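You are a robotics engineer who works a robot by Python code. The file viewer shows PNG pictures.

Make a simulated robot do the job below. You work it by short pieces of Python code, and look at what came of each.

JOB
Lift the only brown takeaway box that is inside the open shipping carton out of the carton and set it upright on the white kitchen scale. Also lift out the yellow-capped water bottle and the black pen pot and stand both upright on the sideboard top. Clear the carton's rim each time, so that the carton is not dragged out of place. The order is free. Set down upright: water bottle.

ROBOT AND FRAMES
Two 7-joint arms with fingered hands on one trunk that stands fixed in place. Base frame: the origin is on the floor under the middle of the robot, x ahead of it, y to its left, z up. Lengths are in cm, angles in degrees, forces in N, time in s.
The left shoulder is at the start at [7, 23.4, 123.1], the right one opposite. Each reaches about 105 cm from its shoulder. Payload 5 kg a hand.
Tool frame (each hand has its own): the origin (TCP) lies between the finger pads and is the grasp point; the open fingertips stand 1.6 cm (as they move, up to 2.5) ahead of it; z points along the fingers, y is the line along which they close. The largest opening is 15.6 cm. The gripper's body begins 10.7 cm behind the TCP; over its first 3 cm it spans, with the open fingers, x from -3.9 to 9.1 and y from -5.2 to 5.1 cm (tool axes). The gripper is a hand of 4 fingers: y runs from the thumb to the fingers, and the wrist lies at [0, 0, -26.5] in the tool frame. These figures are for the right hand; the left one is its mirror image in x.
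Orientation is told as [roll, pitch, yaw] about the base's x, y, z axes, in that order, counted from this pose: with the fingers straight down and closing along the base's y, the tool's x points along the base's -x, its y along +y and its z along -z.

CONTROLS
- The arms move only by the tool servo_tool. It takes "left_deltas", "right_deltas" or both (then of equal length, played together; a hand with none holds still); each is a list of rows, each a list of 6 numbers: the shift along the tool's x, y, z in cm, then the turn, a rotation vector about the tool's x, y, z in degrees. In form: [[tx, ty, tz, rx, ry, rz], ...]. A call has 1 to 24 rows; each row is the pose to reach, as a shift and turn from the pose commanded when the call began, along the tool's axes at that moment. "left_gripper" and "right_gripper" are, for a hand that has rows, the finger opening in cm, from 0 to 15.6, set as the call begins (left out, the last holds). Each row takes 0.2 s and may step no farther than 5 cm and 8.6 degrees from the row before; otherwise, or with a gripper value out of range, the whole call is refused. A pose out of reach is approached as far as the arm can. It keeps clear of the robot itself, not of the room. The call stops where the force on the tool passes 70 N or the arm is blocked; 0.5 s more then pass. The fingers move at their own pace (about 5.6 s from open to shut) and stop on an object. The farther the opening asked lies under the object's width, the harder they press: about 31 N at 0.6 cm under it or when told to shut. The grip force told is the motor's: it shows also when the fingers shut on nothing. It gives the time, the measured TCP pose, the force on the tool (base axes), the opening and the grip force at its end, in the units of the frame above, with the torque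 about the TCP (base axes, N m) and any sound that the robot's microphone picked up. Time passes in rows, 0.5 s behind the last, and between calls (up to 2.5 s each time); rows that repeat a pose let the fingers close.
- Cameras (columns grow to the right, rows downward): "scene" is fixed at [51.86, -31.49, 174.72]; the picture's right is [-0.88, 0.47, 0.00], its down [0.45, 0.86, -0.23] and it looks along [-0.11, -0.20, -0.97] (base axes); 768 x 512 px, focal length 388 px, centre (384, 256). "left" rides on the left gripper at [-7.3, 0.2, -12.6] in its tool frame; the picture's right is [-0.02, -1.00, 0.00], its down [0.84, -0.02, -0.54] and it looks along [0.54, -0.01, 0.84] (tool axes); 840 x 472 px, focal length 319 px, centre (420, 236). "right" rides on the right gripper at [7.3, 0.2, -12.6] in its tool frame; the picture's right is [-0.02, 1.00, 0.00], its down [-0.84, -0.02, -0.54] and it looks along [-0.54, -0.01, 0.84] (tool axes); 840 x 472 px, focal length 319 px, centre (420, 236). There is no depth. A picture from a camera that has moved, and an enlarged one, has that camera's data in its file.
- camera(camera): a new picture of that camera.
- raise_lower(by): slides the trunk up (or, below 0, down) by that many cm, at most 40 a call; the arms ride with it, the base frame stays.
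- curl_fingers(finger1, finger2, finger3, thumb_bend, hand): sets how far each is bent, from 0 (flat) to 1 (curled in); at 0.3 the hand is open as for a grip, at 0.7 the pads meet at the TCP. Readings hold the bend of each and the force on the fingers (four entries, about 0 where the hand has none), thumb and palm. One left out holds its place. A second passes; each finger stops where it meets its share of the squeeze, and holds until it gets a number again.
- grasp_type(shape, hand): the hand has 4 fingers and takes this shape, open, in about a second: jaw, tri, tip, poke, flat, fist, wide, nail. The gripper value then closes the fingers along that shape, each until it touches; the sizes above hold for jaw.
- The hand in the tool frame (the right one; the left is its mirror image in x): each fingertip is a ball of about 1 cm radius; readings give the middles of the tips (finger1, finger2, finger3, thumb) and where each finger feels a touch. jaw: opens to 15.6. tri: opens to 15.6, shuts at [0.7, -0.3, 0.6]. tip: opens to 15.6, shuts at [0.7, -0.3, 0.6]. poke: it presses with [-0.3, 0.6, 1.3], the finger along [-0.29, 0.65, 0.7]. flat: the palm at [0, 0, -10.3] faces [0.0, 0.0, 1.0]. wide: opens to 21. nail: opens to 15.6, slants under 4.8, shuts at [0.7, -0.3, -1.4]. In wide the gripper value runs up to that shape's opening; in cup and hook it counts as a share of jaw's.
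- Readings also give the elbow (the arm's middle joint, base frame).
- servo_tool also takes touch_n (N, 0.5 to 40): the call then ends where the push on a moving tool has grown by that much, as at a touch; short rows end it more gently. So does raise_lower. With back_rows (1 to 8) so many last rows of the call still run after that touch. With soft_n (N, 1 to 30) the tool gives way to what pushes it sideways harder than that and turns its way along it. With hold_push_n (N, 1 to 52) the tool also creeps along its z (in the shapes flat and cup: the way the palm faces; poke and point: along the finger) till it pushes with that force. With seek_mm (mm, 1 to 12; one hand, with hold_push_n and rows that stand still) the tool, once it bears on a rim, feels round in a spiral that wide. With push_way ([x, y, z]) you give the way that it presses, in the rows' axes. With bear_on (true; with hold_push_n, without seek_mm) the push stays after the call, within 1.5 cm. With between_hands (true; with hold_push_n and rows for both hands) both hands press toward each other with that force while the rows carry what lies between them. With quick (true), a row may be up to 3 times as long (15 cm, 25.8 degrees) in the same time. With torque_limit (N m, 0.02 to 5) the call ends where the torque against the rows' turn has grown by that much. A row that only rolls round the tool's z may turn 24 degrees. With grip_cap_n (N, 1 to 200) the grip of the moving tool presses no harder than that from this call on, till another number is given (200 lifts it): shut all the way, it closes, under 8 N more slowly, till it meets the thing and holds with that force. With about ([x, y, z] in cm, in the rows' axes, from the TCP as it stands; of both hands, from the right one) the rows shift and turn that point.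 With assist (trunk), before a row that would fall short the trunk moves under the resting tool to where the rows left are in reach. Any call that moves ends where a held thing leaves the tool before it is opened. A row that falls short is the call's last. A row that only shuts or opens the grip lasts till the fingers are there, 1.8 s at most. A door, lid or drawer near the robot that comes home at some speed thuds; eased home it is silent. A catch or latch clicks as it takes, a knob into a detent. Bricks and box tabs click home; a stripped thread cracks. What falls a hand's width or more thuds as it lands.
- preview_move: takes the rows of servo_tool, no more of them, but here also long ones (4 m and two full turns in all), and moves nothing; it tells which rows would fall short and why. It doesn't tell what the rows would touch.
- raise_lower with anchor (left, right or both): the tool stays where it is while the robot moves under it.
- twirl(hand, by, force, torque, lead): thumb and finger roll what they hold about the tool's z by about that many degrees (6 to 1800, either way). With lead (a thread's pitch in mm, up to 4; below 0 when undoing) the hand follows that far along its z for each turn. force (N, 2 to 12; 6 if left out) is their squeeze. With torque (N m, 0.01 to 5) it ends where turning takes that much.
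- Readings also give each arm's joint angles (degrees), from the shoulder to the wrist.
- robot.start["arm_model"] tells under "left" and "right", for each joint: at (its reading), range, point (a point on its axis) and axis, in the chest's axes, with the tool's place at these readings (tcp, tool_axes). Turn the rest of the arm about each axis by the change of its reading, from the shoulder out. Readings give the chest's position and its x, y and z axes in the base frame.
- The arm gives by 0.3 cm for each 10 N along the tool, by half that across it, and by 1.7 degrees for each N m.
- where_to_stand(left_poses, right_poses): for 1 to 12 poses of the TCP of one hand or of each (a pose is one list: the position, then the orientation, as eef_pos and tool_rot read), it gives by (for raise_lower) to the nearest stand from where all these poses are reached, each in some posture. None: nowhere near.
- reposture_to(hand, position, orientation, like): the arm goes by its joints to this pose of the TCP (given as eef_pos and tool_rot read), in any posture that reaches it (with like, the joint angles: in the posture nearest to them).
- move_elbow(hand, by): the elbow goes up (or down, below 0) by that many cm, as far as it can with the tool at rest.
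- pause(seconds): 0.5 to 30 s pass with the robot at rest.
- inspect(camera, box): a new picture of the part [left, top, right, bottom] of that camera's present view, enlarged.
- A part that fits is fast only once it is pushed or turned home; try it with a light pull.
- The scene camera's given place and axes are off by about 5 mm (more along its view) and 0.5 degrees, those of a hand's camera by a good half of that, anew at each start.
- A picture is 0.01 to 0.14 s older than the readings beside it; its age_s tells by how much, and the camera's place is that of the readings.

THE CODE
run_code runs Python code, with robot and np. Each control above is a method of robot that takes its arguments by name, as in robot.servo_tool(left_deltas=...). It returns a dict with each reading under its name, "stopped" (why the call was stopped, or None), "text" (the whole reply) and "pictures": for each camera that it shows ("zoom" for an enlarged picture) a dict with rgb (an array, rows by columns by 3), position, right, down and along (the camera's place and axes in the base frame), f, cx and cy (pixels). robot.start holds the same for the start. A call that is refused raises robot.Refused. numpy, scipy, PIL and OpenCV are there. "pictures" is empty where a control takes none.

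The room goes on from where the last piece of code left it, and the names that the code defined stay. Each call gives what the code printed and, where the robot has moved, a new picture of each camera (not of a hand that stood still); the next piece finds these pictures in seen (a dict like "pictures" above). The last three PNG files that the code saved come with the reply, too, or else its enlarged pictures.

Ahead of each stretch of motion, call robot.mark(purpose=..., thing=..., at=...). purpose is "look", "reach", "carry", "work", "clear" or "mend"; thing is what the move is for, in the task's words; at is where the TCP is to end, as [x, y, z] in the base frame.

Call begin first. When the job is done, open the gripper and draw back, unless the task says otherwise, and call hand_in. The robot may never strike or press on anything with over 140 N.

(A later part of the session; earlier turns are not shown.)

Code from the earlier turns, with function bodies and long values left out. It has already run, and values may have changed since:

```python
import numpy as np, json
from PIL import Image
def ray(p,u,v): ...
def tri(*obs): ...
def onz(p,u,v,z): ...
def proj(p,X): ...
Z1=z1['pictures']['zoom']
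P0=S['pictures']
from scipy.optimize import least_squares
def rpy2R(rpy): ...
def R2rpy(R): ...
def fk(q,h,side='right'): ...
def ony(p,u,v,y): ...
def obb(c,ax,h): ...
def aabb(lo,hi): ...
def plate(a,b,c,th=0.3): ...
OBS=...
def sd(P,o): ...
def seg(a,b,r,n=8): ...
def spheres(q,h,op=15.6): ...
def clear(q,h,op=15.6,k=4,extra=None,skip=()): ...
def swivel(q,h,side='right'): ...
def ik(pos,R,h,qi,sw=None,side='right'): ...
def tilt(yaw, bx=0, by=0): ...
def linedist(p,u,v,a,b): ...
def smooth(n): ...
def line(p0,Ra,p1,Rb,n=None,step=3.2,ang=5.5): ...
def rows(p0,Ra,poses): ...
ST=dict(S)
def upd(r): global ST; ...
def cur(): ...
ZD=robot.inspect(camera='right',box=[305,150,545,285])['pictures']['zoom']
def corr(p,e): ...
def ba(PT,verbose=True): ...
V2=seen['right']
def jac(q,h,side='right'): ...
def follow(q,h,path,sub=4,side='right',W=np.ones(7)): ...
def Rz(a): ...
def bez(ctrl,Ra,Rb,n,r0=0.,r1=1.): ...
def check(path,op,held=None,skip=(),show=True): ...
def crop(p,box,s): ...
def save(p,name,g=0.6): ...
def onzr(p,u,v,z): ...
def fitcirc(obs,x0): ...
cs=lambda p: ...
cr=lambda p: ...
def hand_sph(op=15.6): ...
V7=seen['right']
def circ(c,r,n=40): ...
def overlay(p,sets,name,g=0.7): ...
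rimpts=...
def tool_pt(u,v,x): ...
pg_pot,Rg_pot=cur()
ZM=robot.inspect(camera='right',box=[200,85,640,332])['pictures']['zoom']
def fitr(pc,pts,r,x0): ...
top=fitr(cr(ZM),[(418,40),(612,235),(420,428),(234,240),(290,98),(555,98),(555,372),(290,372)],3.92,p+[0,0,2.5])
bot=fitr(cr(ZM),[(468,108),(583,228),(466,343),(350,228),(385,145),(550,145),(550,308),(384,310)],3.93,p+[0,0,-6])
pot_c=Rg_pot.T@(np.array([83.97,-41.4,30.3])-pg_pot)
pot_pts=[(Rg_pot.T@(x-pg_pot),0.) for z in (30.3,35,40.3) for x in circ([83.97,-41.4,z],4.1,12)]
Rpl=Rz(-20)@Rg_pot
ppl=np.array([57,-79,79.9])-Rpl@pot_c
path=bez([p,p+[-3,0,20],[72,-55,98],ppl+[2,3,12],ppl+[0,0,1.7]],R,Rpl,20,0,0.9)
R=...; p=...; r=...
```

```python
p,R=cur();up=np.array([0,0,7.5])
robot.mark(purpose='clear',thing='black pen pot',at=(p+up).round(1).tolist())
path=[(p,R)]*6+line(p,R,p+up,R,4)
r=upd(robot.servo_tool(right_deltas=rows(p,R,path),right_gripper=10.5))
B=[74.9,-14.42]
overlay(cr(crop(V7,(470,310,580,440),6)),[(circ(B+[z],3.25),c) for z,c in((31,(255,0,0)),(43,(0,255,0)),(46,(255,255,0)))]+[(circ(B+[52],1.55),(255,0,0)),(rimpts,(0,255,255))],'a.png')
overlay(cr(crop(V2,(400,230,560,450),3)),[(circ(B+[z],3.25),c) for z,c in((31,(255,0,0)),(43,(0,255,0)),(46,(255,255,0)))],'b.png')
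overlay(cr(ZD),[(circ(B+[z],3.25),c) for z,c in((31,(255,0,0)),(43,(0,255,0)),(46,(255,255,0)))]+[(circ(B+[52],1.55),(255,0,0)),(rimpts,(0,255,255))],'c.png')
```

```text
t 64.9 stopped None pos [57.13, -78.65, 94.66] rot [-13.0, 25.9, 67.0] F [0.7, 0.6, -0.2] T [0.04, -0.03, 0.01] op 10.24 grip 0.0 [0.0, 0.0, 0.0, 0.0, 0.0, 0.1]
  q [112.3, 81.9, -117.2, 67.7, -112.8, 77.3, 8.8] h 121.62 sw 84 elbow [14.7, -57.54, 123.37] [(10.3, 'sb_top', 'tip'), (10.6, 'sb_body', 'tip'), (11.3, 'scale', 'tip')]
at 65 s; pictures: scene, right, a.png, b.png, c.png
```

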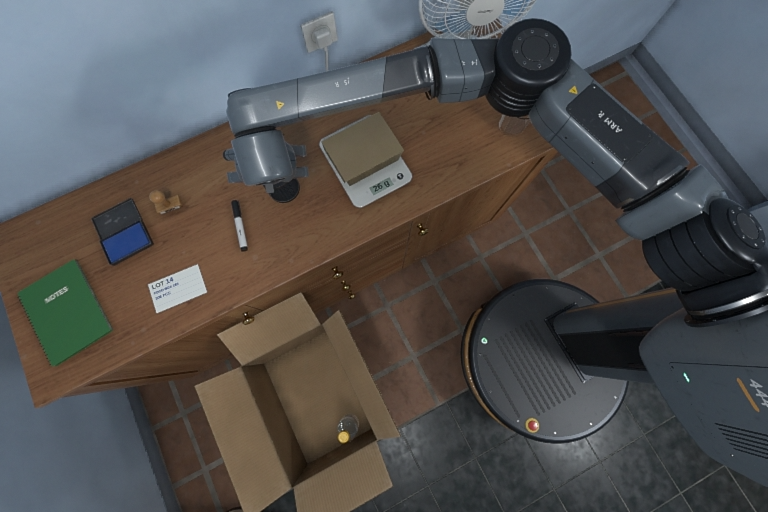

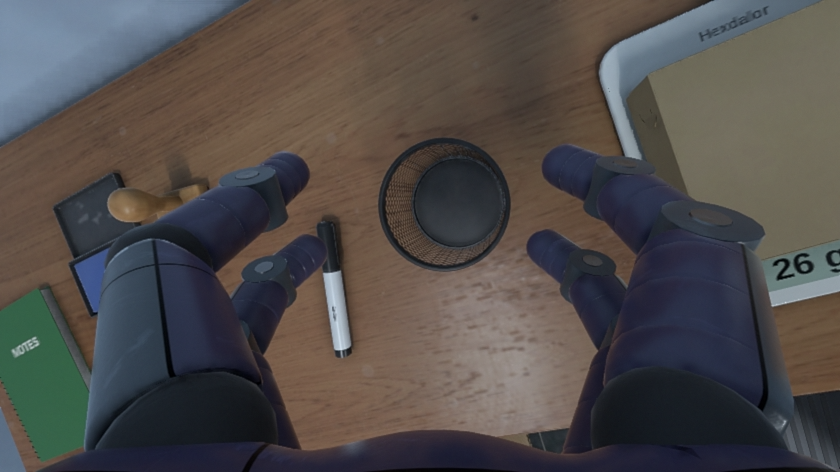

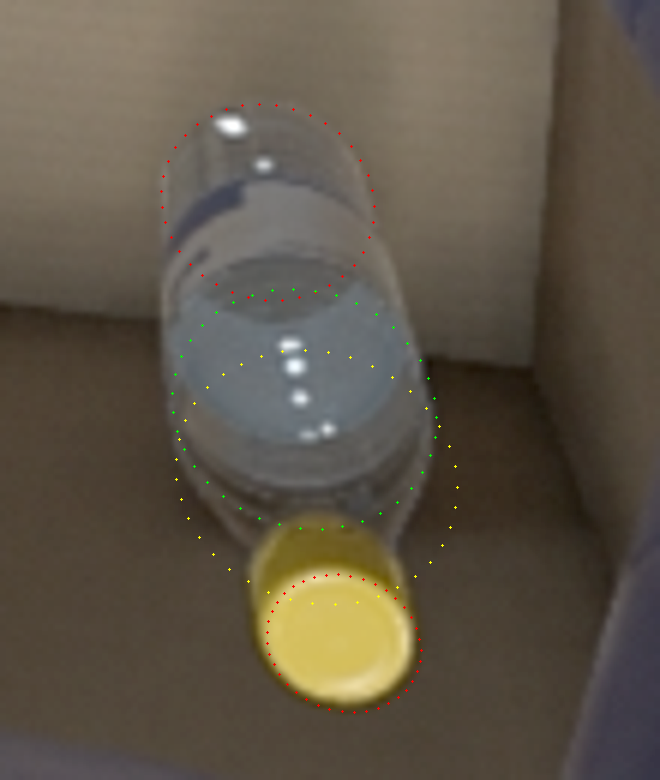

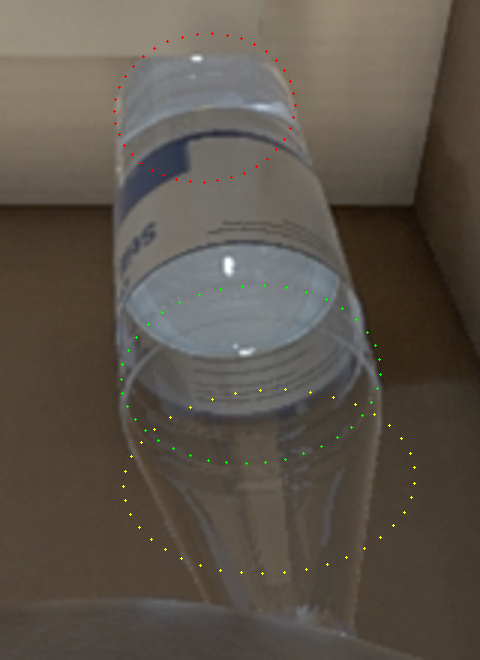

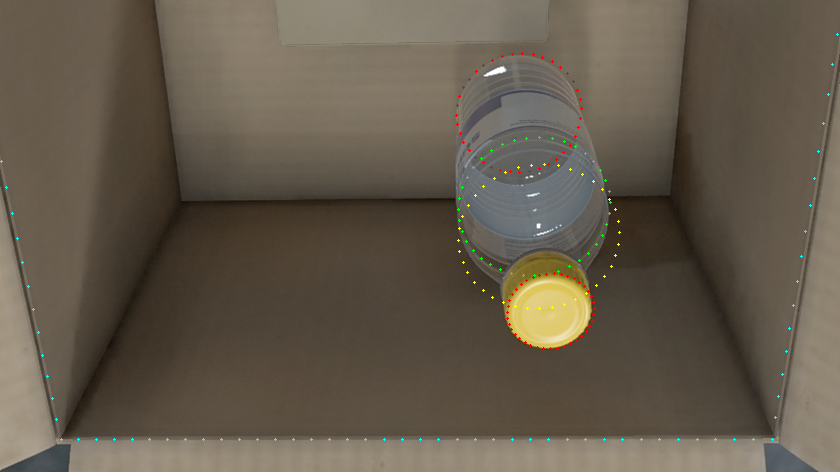

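```python
V11=seen['right']
q=np.array([90,20,-120,35,-60,75,10.])
for rr in [(90,-5,-4),(90,-8,-4),(90,-10,-4)]:
    for h in (87,90):
        Rb=tilt(*rr);pb=np.array([74.95,-14.45,42.4])-0.65*Rb[:,2]
        q,e=ik(pb,Rb,h,q,65);print(rr,h,q.round(),round(e,2),clear(q,h,8,4),'cap in tool',(Rb.T@(np.array(B+[52])-pb)).round(1))
Rbot=tilt(90,-8,-4);pbot=np.array([75.0,-14.5,42.4])-0.65*Rbot[:,2]
p,R=cur();hov=pbot+[0,0,33]
path=bez([p,p+[3,14,0],[70,-35,90],hov+[-1,-4,7],hov],R,Rbot,22,0,0.95)
qs=check(path,10,show=False)
print(robot.preview_move(right_deltas=rows(p,R,path))['text'])
```

```text
(90, -5, -4) 87 [  86.   20. -117.   42.  -65.   72.   17.] 0.0 [(0.5, 'wall_near', 'fing'), (1.6, 'wall_l', 'fing'), (1.9, 'flap_l', 'palm'), (2.4, 'flap_near', 'fing')] cap in tool [-0.7  0.9 -8.9]
(90, -5, -4) 90 [  83.   19. -117.   39.  -65.   71.   16.] 0.0 [(0.5, 'wall_near', 'fing'), (1.6, 'wall_l', 'fing'), (1.9, 'flap_l', 'palm'), (2.4, 'flap_near', 'fing')] cap in tool [-0.7  0.9 -8.9]
(90, -8, -4) 87 [  84.   17. -116.   36.  -64.   76.   14.] 0.0 [(0.9, 'wall_near', 'fing'), (1.6, 'wall_l', 'fing'), (1.7, 'flap_l', 'palm'), (2.6, 'flap_near', 'fing')] cap in tool [-0.7  1.4 -8.8]
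(90, -8, -4) 90 [  81.   15. -116.   32.  -64.   75.   12.] 0.0 [(0.9, 'wall_near', 'fing'), (1.6, 'wall_l', 'fing'), (1.7, 'flap_l', 'palm'), (2.6, 'flap_near', 'fing')] cap in tool [-0.7  1.4 -8.8]
(90, -10, -4) 87 [  83.   15. -116.   31.  -63.   79.   12.] 0.0 [(1.1, 'wall_near', 'fing'), (1.5, 'wall_l', 'fing'), (1.7, 'flap_l', 'palm'), (2.7, 'flap_near', 'fing')] cap in tool [-0.7  1.7 -8.8]
(90, -10, -4) 90 [  80.   13. -116.   26.  -63.   78.   10.] 0.0 [(1.1, 'wall_near', 'fing'), (1.5, 'wall_l', 'fing'), (1.7, 'flap_l', 'palm'), (2.7, 'flap_near', 'fing')] cap in tool [-0.7  1.7 -8.8]
max step 4.28 2.58 worst (9.5, 'sb_top', 'tip') end q [  80.   17. -107.   33.  -72.   78.   14.] 74
every row is in reach
right fingertips at the last pose, as now bent (base frame): [[69.0, -16.8, 76.2], [69.0, -12.4, 76.5], [81.3, -12.4, 74.8], [81.3, -16.8, 74.5]]
at 65 s; pictures: scene
```

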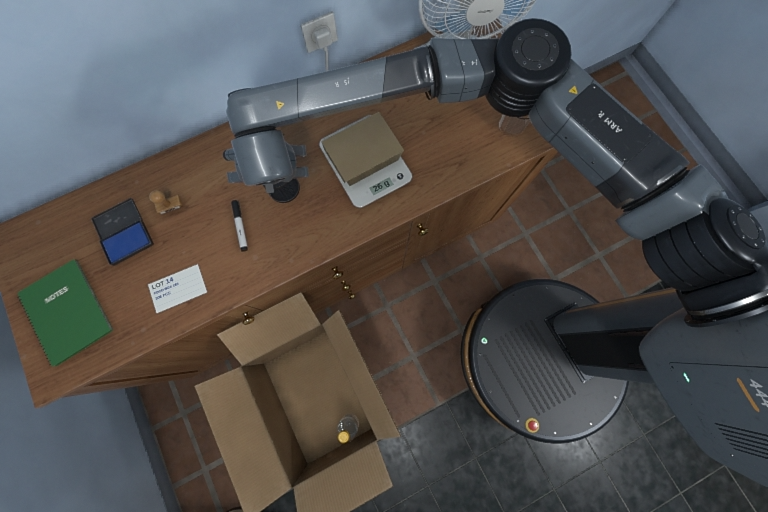

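```python
pbot=np.array([75.2,-14.5,42.4])-0.65*Rbot[:,2];hov=pbot+[0,0,33]
OBS['pot']=aabb([53,-83.3,80],[61.3,-75,90]);OBS['box']=aabb([26.8,-83.5,82],[43.5,-70.5,87.2])
path=bez([p,p+[3,14,3],[70,-35,90],hov+[-1,-4,7],hov],R,Rbot,22,0,0.95)
qs=check(path,10,show=False)
robot.mark(purpose='reach',thing='yellow-capped water bottle',at=pbot.round(1).tolist())
r=upd(robot.servo_tool(right_deltas=rows(p,R,path),right_gripper=8))
print(hov,R2rpy(Rbot),ST['right_fingertips'])
q=ST['right_joint angles'];h=ST['chest position'][2]
for dz in (20,24,28,31,33): print(dz,clear(q,h-dz,8,4))
ZN=robot.inspect(camera='right',box=[200,60,520,240])['pictures']['zoom']
overlay(cr(ZN),[(circ(B+[z],3.25),c) for z,c in((31,(255,0,0)),(43,(0,255,0)))]+[(circ(B+[52],1.55),(255,0,0)),(rimpts,(0,255,255))],'c.png')
```

```text
max step 4.31 2.58 worst (1.0, 'pot', 'tip') end q [  80.   16. -107.   32.  -72.   78.   13.] 74
t 69.7 stopped None pos [75.49, -14.6, 76.18] rot [8.0, -4.1, 89.3] F [-0.2, 0.0, 0.6] T [0.01, 0.03, 0.0] op 7.97 grip 0.1 [0.0, 0.0, 0.1, 0.0, 0.0, 0.0]
  q [79.6, 16.5, -106.4, 31.7, -72.3, 78.1, 13.4] h 121.63 sw 74 elbow [40.76, -30.06, 114.79] [(14.4, 'flap_near', 'tip'), (16.2, 'flap_l', 'tip'), (21.1, 'wall_l', 'tip')]
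[ 75.29038895 -14.54519448  76.04209602] [ 8.01297151 -3.98699039 89.72063676] [[2.14, 4.8, 0.58], [-2.21, 4.91, 0.55], [-2.15, -4.85, 0.57], [2.15, -4.97, 0.58]]
20 [(2.2, 'flap_l', 'tip'), (2.3, 'wall_l', 'tip'), (3.5, 'wall_near', 'tip'), (3.6, 'flap_near', 'tip')]
24 [(1.7, 'flap_l', 'fing'), (1.7, 'wall_l', 'tip'), (1.9, 'flap_near', 'fing'), (1.9, 'wall_near', 'fing')]
28 [(1.4, 'flap_near', 'fing'), (1.4, 'wall_near', 'fing'), (1.7, 'wall_l', 'fing'), (1.9, 'flap_l', 'fing')]
31 [(1.2, 'wall_near', 'fing'), (1.6, 'flap_near', 'fing'), (1.7, 'wall_l', 'fing'), (2.0, 'flap_l', 'fing')]
33 [(1.2, 'wall_near', 'fing'), (1.7, 'wall_l', 'fing'), (2.0, 'flap_l', 'palm'), (2.8, 'flap_near', 'fing')]
at 70 s; pictures: scene, right, c.png
```

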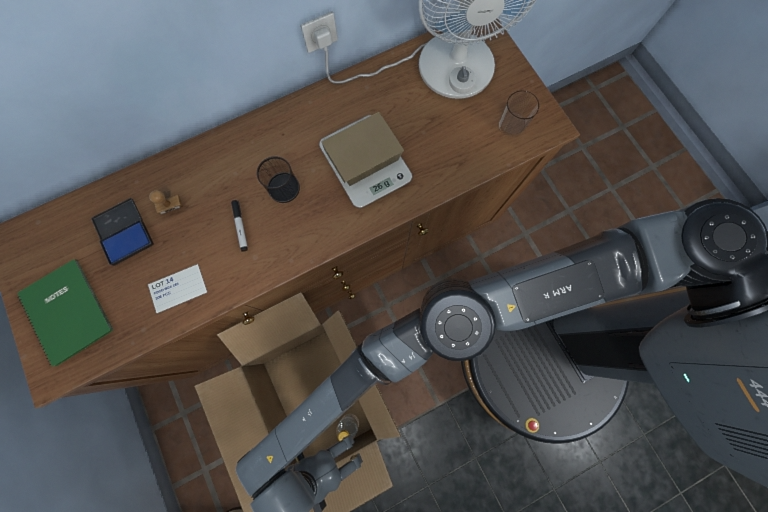

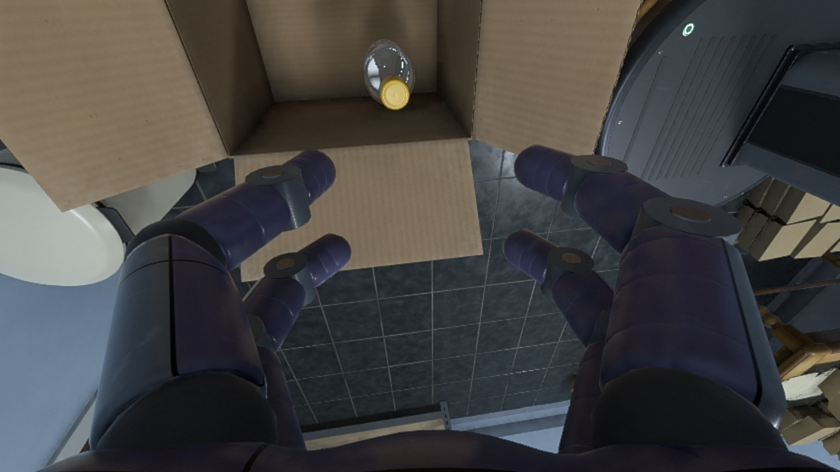

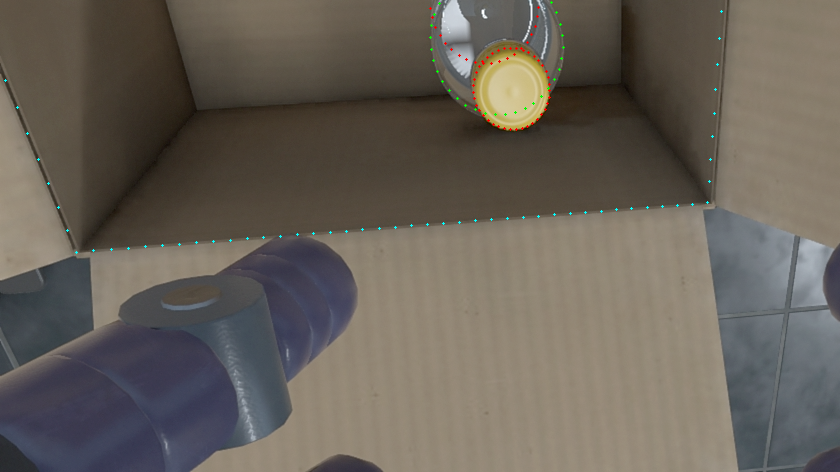

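```python
r=upd(robot.raise_lower(by=round(43.1-ST['right_eef_pos'][2],2)))
p,R=cur()
for t in ST['right_fingertips']:
    w=p+R@np.array(t);print(w.round(2),np.linalg.norm(w[:2]-[74.92,-14.45]).round(2))
```

```text
t 74.7 stopped None pos [75.39, -14.59, 43.28] rot [8.0, -4.1, 89.3] F [-0.3, -0.4, 0.1] T [0.01, 0.03, 0.01] op 7.97 grip 0.0 [0.1, 0.0, 0.0, 0.0, 0.0, 0.0]
  q [80.1, 16.5, -108.2, 32.0, -70.7, 77.5, 13.5] h 88.69 sw 73 elbow [40.97, -30.25, 81.92] [(1.2, 'wall_near', 'fing'), (1.7, 'wall_l', 'fing'), (2.0, 'flap_l', 'palm')]
[ 70.53 -16.67  43.22] 4.92
[ 70.48 -12.34  43.58] 4.92
[ 80.14 -12.41  42.2 ] 5.6
[ 80.21 -16.7   41.86] 5.75
at 75 s; pictures: scene, right, left
```

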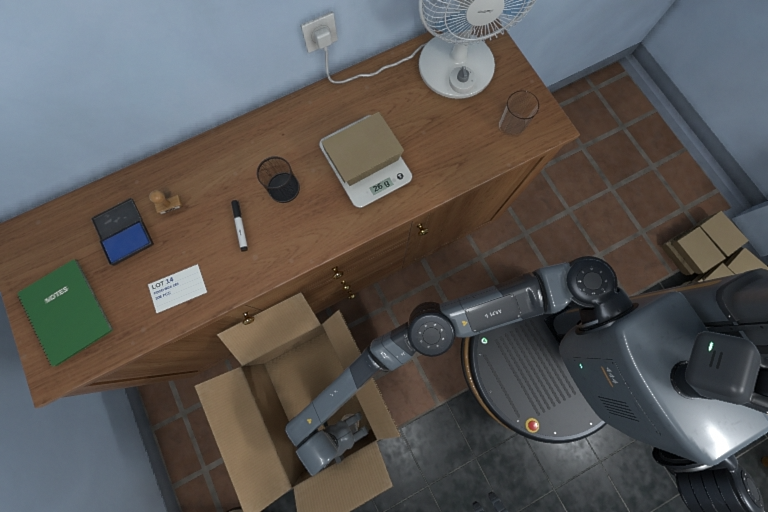

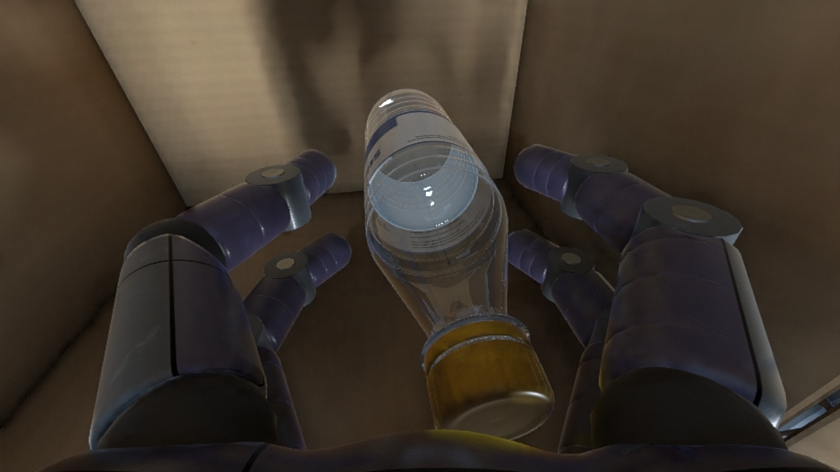

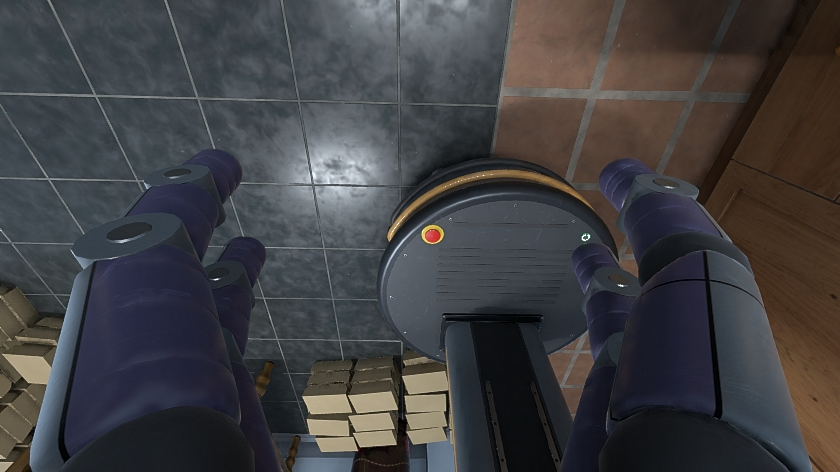

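```python
V12=seen['right'];p12,R12=cur()
ZO0=robot.inspect(camera='right',box=[110,75,790,457])['pictures']['zoom']
p,R=cur();d=np.array([-0.35,0.05,-0.45])
r=upd(robot.servo_tool(right_deltas=rows(p,R,[(p+d,R)]*6),right_gripper=3.5,grip_cap_n=14))
print(ST['right_fingertips'],r.get('right_touch'))
ZO1=robot.inspect(camera='right',box=[110,75,790,457])['pictures']['zoom']
for z,n in((ZO0,'a.png'),(ZO1,'b.png')):
    overlay(cr(z),[(circ(B+[zz],3.25),c) for zz,c in((31,(255,0,0)),(43,(0,255,0)))]+[(circ(B+[52],1.55),(255,0,0))],n)
```

```text
t 75.9 stopped None pos [75.09, -14.53, 42.67] rot [7.9, -4.1, 89.3] F [-0.4, 0.1, -0.5] T [0.0, 0.0, 0.01] op 4.71 grip 13.9 [8.1, 8.2, 8.3, 0.0, 8.2, 0.0]
  q [79.9, 16.9, -108.2, 33.0, -70.9, 77.0, 13.9] h 88.69 sw 73 elbow [40.78, -30.56, 81.69] [(1.5, 'wall_l', 'fing'), (1.6, 'wall_near', 'fing'), (1.7, 'flap_l', 'palm')]
[[2.18, 3.06, 0.4], [-2.18, 3.08, 0.47], [-2.16, -3.12, 0.54], [2.32, -3.13, 0.62]] [[1.64, 2.65, 0.47], [-1.64, 2.64, 0.39], [-1.63, -2.69, 0.49], [1.83, -2.58, 0.63]]
at 76 s; pictures: scene, right, a.png, b.png
```

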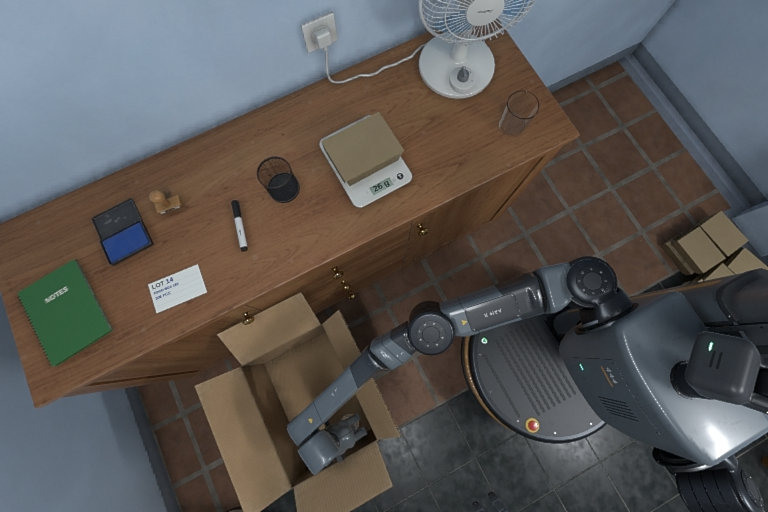

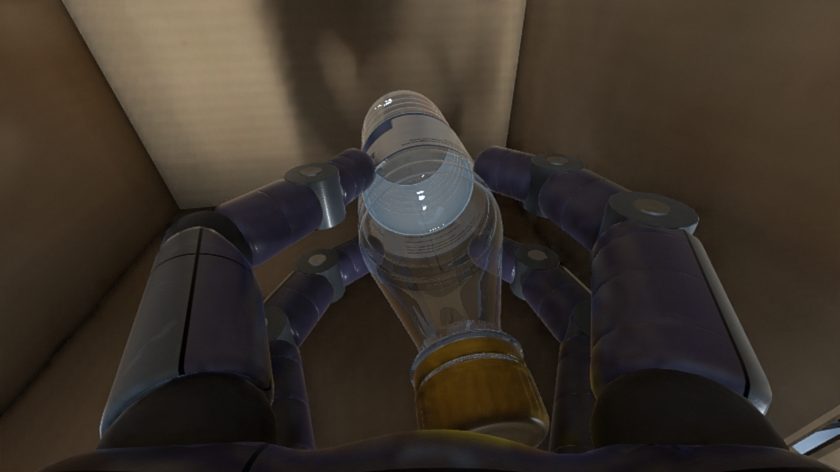

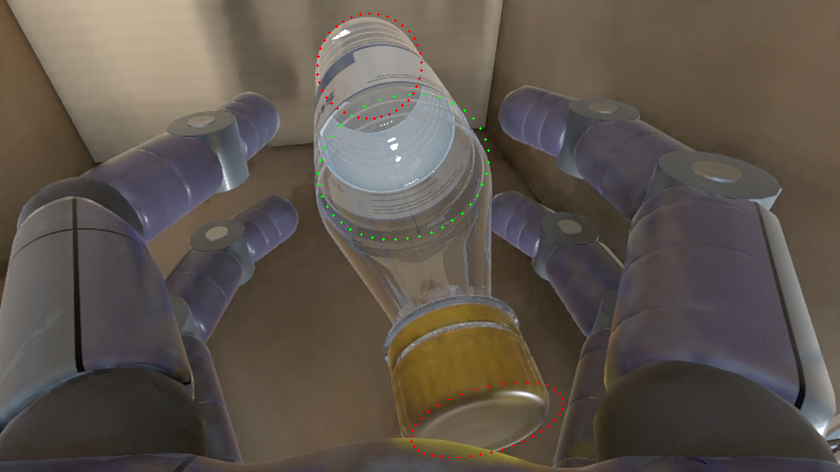

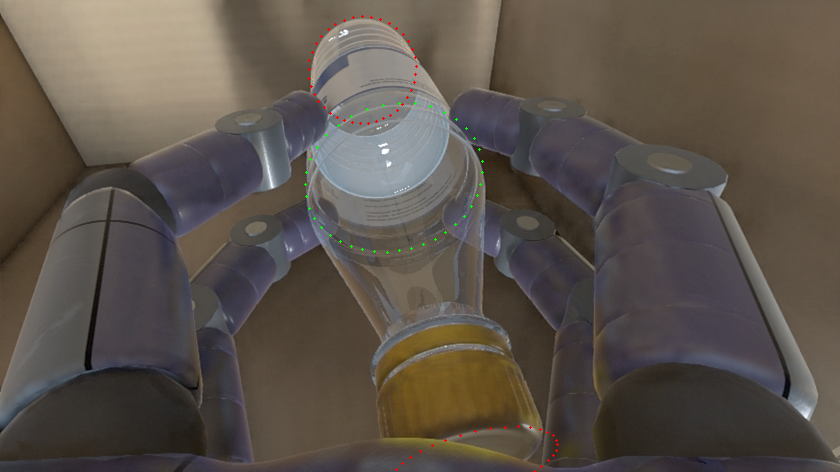

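```python
V13=seen['right'];pg_b,Rg_b=cur()
robot.mark(purpose='carry',thing='yellow-capped water bottle',at=[57,-65.5,92.2])
r=upd(robot.raise_lower(by=38))
bot_c=Rg_b.T@(np.array([74.95,-14.45,30.3])-pg_b)
bot_pts=[(Rg_b.T@(x-pg_b),0.) for z in (30.3,36,42) for x in circ([74.95,-14.45,z],3.25,12)]
Rpl=Rz(-30)@Rg_b;ppl=np.array([57,-65.5,79.8])-Rpl@bot_c;print(ppl)
p,R=cur()
path=bez([p,p+[-3,-10,12],[63,-48,100],ppl+[1,3,10],ppl+[0,0,1.7]],R,Rpl,21,0,0.9)
qs=check(path,4.7,bot_pts)
print(robot.preview_move(right_deltas=rows(p,R,path))['text'])
```

```text
t 80.9 stopped None pos [75.07, -14.5, 80.46] rot [8.0, -4.1, 89.3] F [-0.1, 0.3, -3.2] T [0.01, -0.02, -0.02] op 4.71 grip 13.8 [7.9, 8.3, 9.0, 0.0, 8.6, 0.0]
  q [80.1, 17.0, -108.6, 33.2, -70.6, 77.0, 14.0] h 126.54 sw 72 elbow [40.79, -30.79, 119.75] [(18.4, 'flap_near', 'tip'), (19.7, 'flap_l', 'tip'), (25.7, 'wall_l', 'tip')]
[ 57.08124356 -65.63928203  92.17      ]
[ 75.  -14.7  80.7] [  80.   17. -109.   34.  -71.   77.   14.] 72 [(12.0, 'flap_l', 'held'), (12.2, 'flap_near', 'held')]
[ 74.8 -15.5  81.5] [  81.   19. -109.   36.  -71.   77.   16.] 72 [(12.5, 'flap_near', 'held'), (13.1, 'flap_l', 'held')]
[ 74.4 -16.7  82.8] [  83.   22. -109.   40.  -71.   77.   17.] 72 [(12.8, 'flap_near', 'held'), (14.9, 'flap_l', 'held')]
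[ 73.8 -18.6  84.5] [  85.   26. -109.   45.  -71.   78.   19.] 73 [(13.1, 'flap_near', 'held'), (17.4, 'flap_l', 'held')]
[ 72.9 -21.1  86.4] [  87.   31. -109.   50.  -72.   79.   21.] 73 [(13.5, 'flap_near', 'held'), (20.5, 'flap_l', 'held')]
[ 71.8 -24.2  88.4] [  89.   37. -109.   55.  -72.   79.   23.] 74 [(14.2, 'flap_near', 'held'), (22.9, 'wall_near', 'held')]
[ 70.7 -27.4  90.3] [  91.   42. -109.   59.  -73.   80.   24.] 74 [(15.0, 'flap_near', 'held'), (24.7, 'wall_near', 'held')]
[ 69.5 -30.7  91.9] [  93.   46. -109.   62.  -73.   82.   24.] 75 [(15.9, 'flap_near', 'held'), (22.0, 'sb_top', 'held')]
[ 68.3 -34.   93.4] [  95.   51. -109.   64.  -73.   83.   25.] 76 [(16.8, 'flap_near', 'held'), (18.6, 'sb_top', 'held')]
[ 67.1 -37.4  94.7] [  96.   55. -109.   66.  -74.   84.   24.] 77 [(15.3, 'sb_top', 'held'), (16.7, 'sb_body', 'held')]
[ 65.8 -40.8  95.9] [  98.   59. -109.   67.  -74.   85.   24.] 78 [(12.2, 'sb_top', 'held'), (13.5, 'sb_body', 'held')]
[ 64.6 -44.3  96.9] [  99.   63. -109.   67.  -75.   87.   23.] 78 [(9.3, 'sb_top', 'held'), (10.6, 'sb_body', 'held')]
[ 63.3 -47.9  97.8] [ 100.   66. -109.   67.  -76.   88.   21.] 79 [(6.9, 'sb_top', 'held'), (8.1, 'sb_body', 'held')]
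[ 62.  -51.5  98.4] [ 101.   69. -109.   66.  -76.   89.   20.] 80 [(5.8, 'sb_top', 'held'), (6.5, 'sb_body', 'held')]
[ 60.7 -55.1  98.7] [ 101.   72. -109.   64.  -77.   90.   18.] 81 [(6.0, 'sb_top', 'held'), (6.3, 'sb_body', 'held')]
[ 59.5 -58.7  98.5] [ 101.   73. -110.   62.  -77.   90.   16.] 81 [(5.9, 'sb_top', 'held'), (6.2, 'sb_body', 'held')]
[ 58.4 -61.7  97.8] [ 101.   75. -110.   59.  -77.   90.   13.] 80 [(5.1, 'sb_top', 'held'), (5.4, 'sb_body', 'held')]
[ 57.7 -63.8  96.5] [  99.   75. -110.   56.  -76.   89.   10.] 79 [(3.8, 'sb_top', 'held'), (4.1, 'sb_body', 'held')]
[ 57.3 -65.   95.2] [  98.   75. -111.   54.  -75.   88.    8.] 77 [(2.5, 'sb_top', 'held'), (2.8, 'sb_body', 'held')]
[ 57.1 -65.5  94.2] [  97.   75. -111.   54.  -75.   87.    7.] 76 [(1.5, 'sb_top', 'held'), (1.8, 'sb_body', 'held')]
[ 57.1 -65.6  93.9] [  97.   75. -111.   53.  -74.   86.    7.] 76 [(1.2, 'sb_top', 'held'), (1.5, 'sb_body', 'held')]
max step 3.85 2.12 worst (1.2, 'sb_top', 'held') end q [  97.   75. -111.   53.  -74.   86.    7.] 76
every row is in reach
right fingertips at the last pose, as now bent (base frame): [[53.6, -66.1, 93.9], [55.8, -62.3, 94.2], [61.1, -65.4, 93.3], [58.9, -69.2, 93.0]]
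at 81 s; pictures: scene, right, left
```

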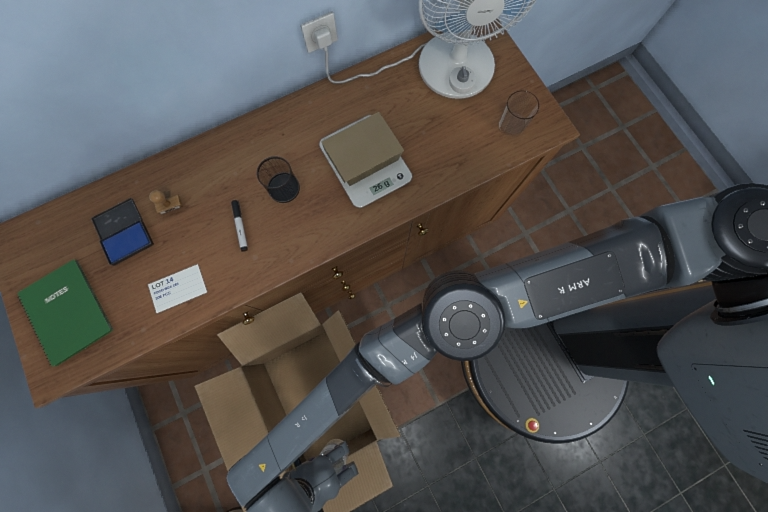

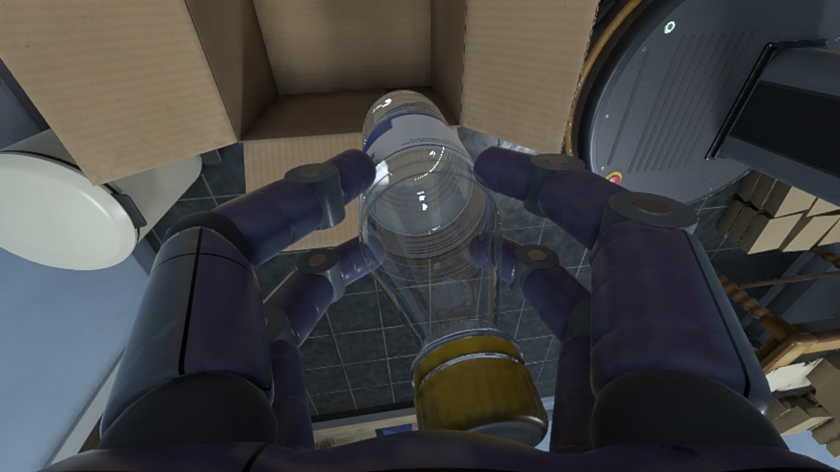

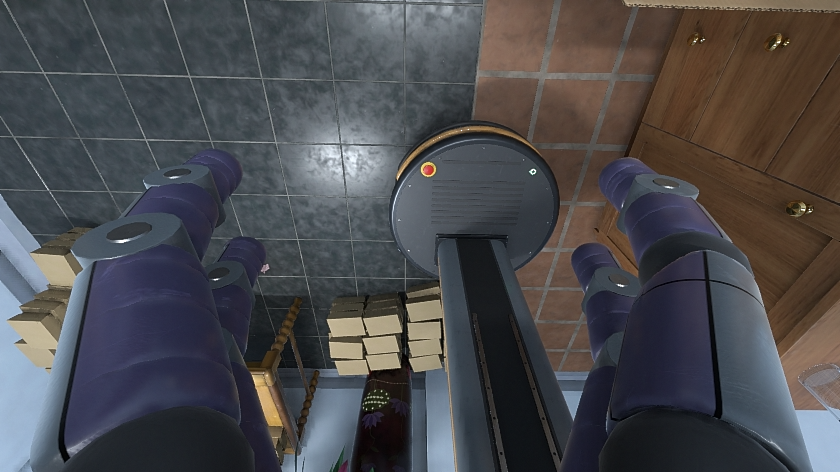

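```python
robot.mark(purpose='carry',thing='yellow-capped water bottle',at=ppl.round(1).tolist())
r=upd(robot.servo_tool(right_deltas=rows(p,R,path)))
if r['stopped'] is None:
    p,R=cur()
    r=upd(robot.servo_tool(right_deltas=rows(p,R,[(p+[0,0,-d],R) for d in np.arange(0.3,3.31,0.3)]),touch_n=3.5))
ZO2=robot.inspect(camera='right',box=[110,75,790,457])['pictures']['zoom']
p,R=cur();b=p+R@bot_c;print('base',b.round(2),'axis',(R@Rg_b.T@[0,0,1]).round(3))
overlay(cr(ZO2),[(circ(b+[0,0,zz],3.25),c) for zz,c in((0.7,(255,0,0)),(12.7,(0,255,0)))]+[(circ(b+[0,0,21.7],1.55),(255,0,0))],'b.png')
```

```text
t 85.6 stopped None pos [57.36, -65.71, 94.03] rot [8.1, -4.0, 59.7] F [0.1, -0.8, -3.6] T [0.01, -0.02, 0.01] op 4.71 grip 13.6 [8.1, 8.3, 9.8, 0.0, 9.2, 0.0]
  q [95.6, 74.1, -109.8, 52.6, -74.9, 87.1, 6.8] h 126.59 sw 77 elbow [19.55, -56.31, 126.53] [(5.4, 'pot', 'tip'), (11.4, 'box', 'tip'), (11.4, 'sb_top', 'tip')]
t 87.8 stopped stopped in row 9 (right hand): the force on the tool changed by as much as was asked; the commanded pose now lies on the row's line, as far along as the tool got pos [57.43, -65.77, 92.09] rot [8.1, -3.9, 59.7] F [-0.4, -0.5, -1.7] T [0.03, 0.0, 0.01] op 4.73 grip 14.0 [8.3, 8.8, 9.8, 0.0, 9.3, 0.1]
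  q [93.2, 73.2, -109.8, 51.4, -73.8, 85.2, 6.1] h 126.59 sw 75 elbow [20.4, -56.19, 126.18] [(4.4, 'pot', 'fing'), (9.5, 'sb_top', 'tip'), (9.8, 'sb_body', 'tip')]
base [ 57.29 -65.65  79.72] axis [0.005 0.001 1.   ]
at 88 s; pictures: scene, right, b.png
```

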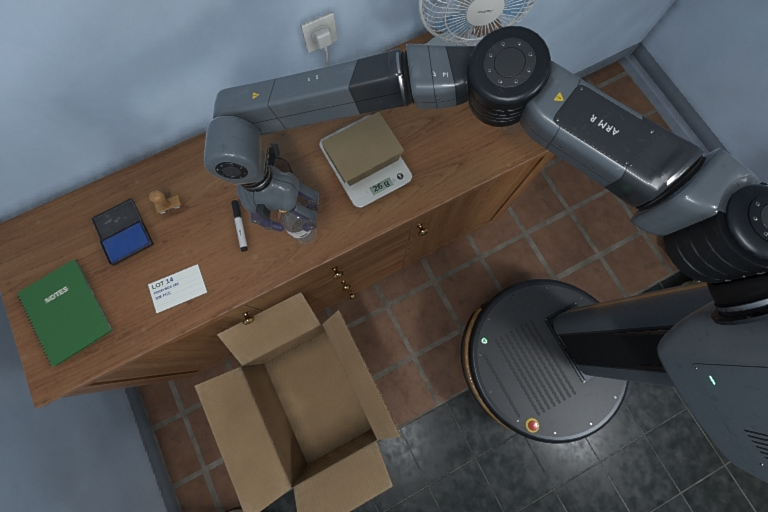

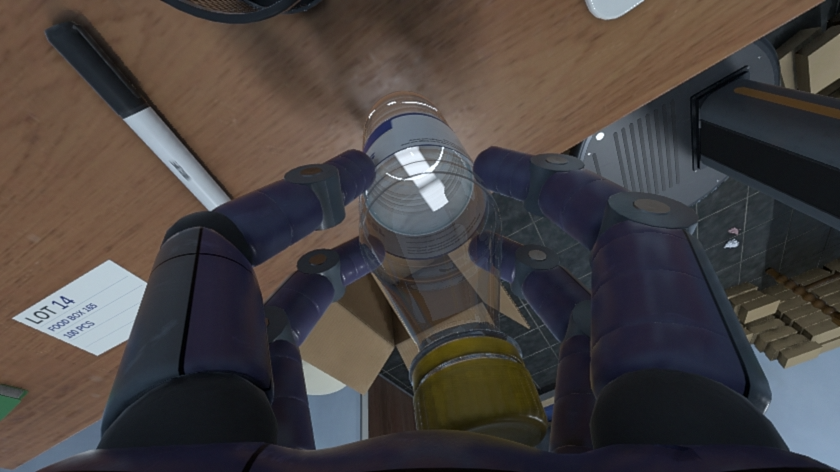

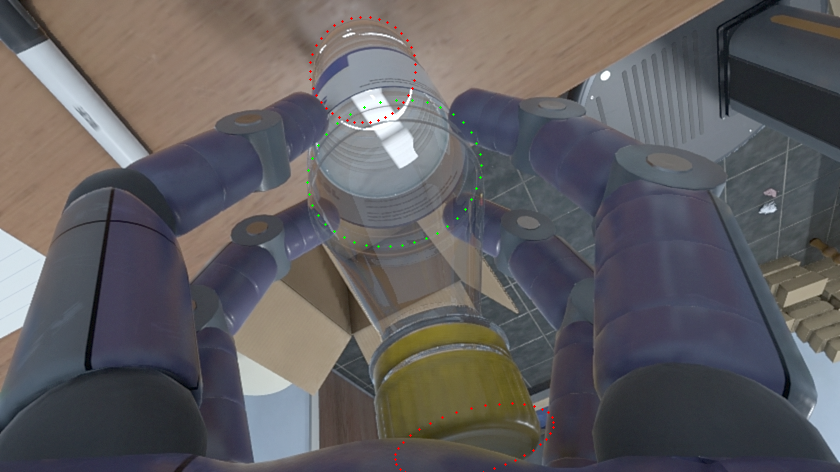

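```python
p,R=cur();end=p+[-7,14,19]
OBS['bottle']=aabb([55.6,-67.3,94],[59,-64,101.6])
path=[(p,R)]*7+bez([p,p+[0,0,14],p+[0,0,19],p+[0,0,20],end],R,R,12)
qs=check(path,9.5,show=False)
print([(x.round(1).tolist()) for x,_ in path[7:]])
t=robot.preview_move(right_deltas=rows(p,R,path))['text'];print(t)
if t.startswith('every row'):
    robot.mark(purpose='clear',thing='yellow-capped water bottle',at=end.round(1).tolist())
    r=upd(robot.servo_tool(right_deltas=rows(p,R,path),right_gripper=12))
ZP=robot.inspect(camera='scene',box=[215,100,440,260])['pictures']['zoom']
ZQ=robot.inspect(camera='scene',box=[180,280,420,512])['pictures']['zoom']
F=robot.camera(camera='scene')['pictures']['scene']
Image.fromarray(ZP['rgb']).save('a.png')
Image.fromarray(((ZQ['rgb'].astype(int)+Z1['rgb'])//2).astype(np.uint8)).save('b.png')
Image.fromarray(np.clip(np.abs(F['rgb'].astype(int)-P0['scene']['rgb'])*3,0,255).astype(np.uint8)).save('c.png')
```

```text
max step 3.6 0.0 worst (0.1, 'bottle', 'fing') end q [ 114.   88. -103.   87.  -82.  107.   31.] 97
[[57.4, -65.8, 92.7], [57.4, -65.8, 94.5], [57.4, -65.8, 97.5], [57.4, -65.7, 101.1], [57.4, -65.6, 104.7], [57.1, -65.1, 108.3], [56.0, -63.0, 110.8], [54.5, -59.8, 111.4], [52.8, -56.6, 111.4], [51.5, -53.9, 111.2], [50.7, -52.3, 111.1], [50.4, -51.8, 111.1]]
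every row is in reach
right fingertips at the last pose, as now bent (base frame): [[46.5, -52.1, 110.9], [48.7, -48.3, 111.2], [54.1, -51.4, 110.3], [51.9, -55.2, 110.0]]
t 93.6 stopped None pos [50.31, -51.88, 111.07] rot [7.8, -4.0, 59.6] F [-0.4, 0.3, -0.3] T [-0.01, 0.01, -0.03] op 11.55 grip 0.0 [0.1, 0.0, 0.0, 0.0, 0.0, 0.1]
  q [108.4, 88.1, -96.5, 87.6, -82.3, 106.6, 31.4] h 126.59 sw 97 elbow [11.33, -58.36, 127.75] [(9.3, 'bottle', 'tip'), (14.6, 'lamp', 'elbow'), (25.3, 'pot', 'tip')]
at 94 s; pictures: scene, right, a.png, b.png, c.png
```

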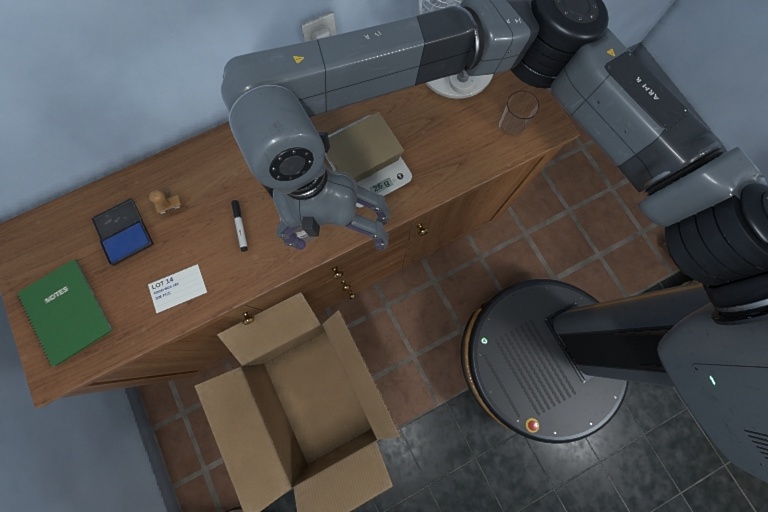

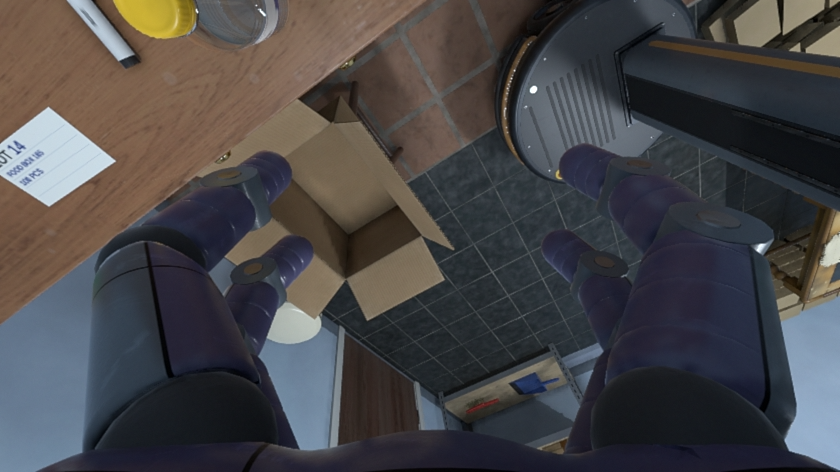

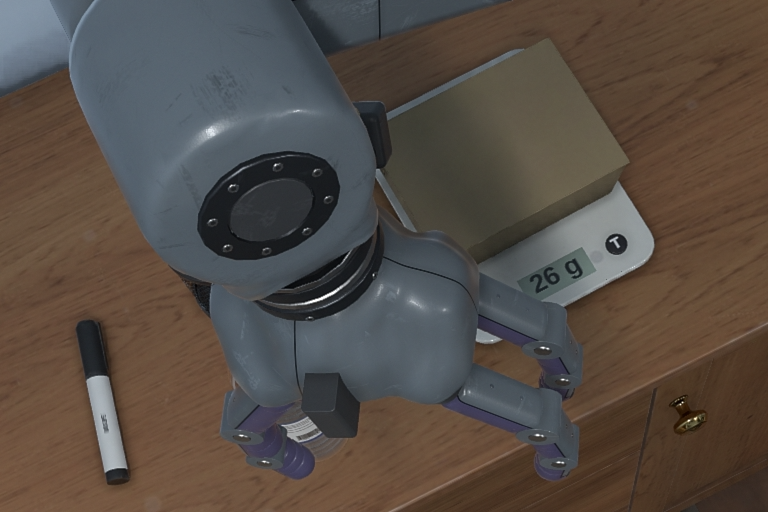

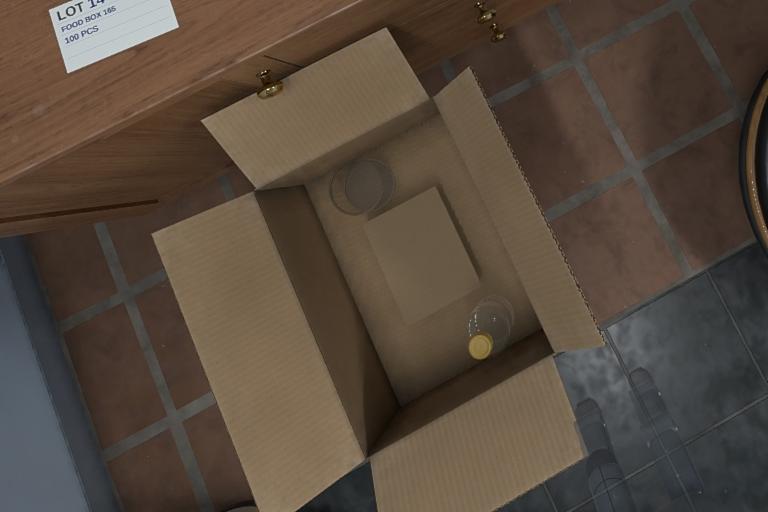

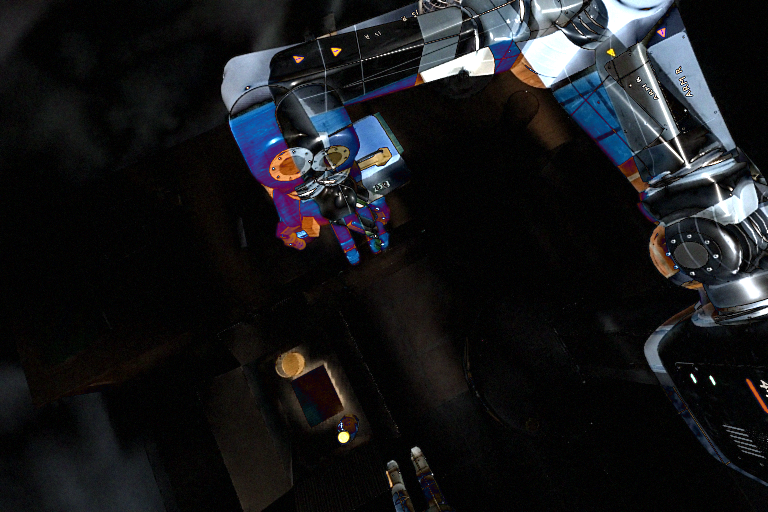

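```python
ZR=robot.inspect(camera='right',box=[90,0,310,124])['pictures']['zoom']
overlay(cr(ZR),[(circ(b+[0,0,zz],3.25),c) for zz,c in((0.7,(255,0,0)),(12.7,(0,255,0)))]+[(circ(b+[0,0,21.6],1.55),(255,0,0))],'a.png')
ZS=robot.inspect(camera='scene',box=[225,150,375,250])['pictures']['zoom']
overlay(cs(ZS),[(circ([57.15,-79.1,89.6],3.95),(255,0,0)),(circ(b+[0,0,.7],3.25),(0,255,0))],'b.png')
```

```text
at 94 s; pictures: a.png, b.png
```

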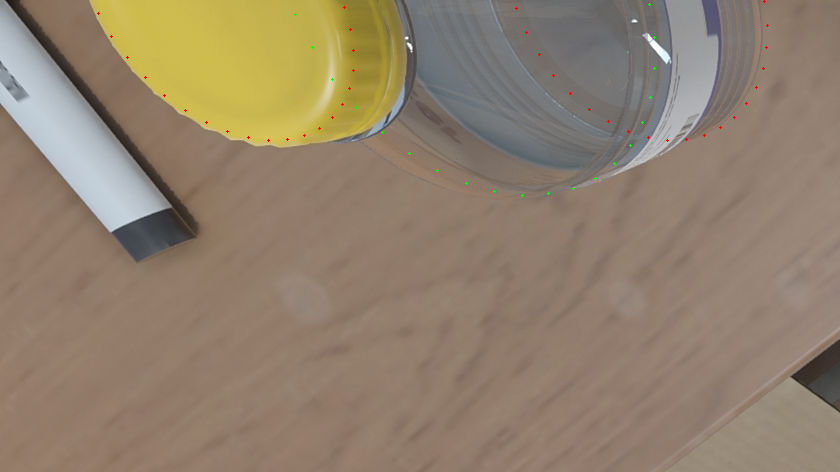

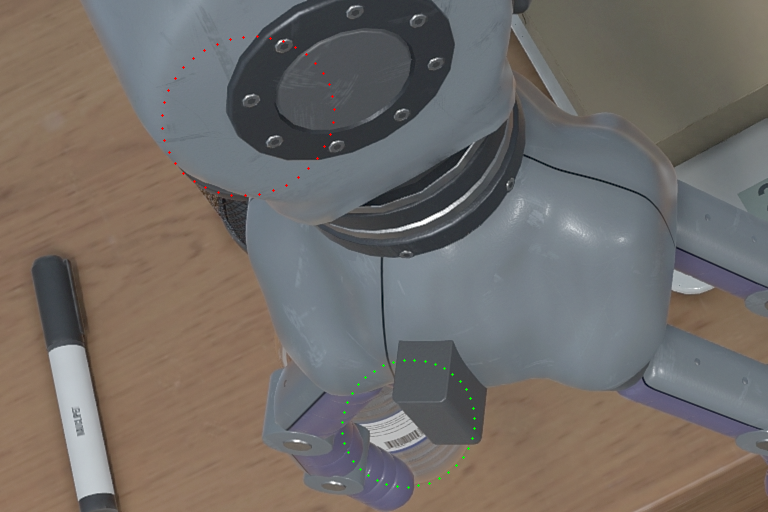

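Request:
hand_in()

```text
Handed in.
```

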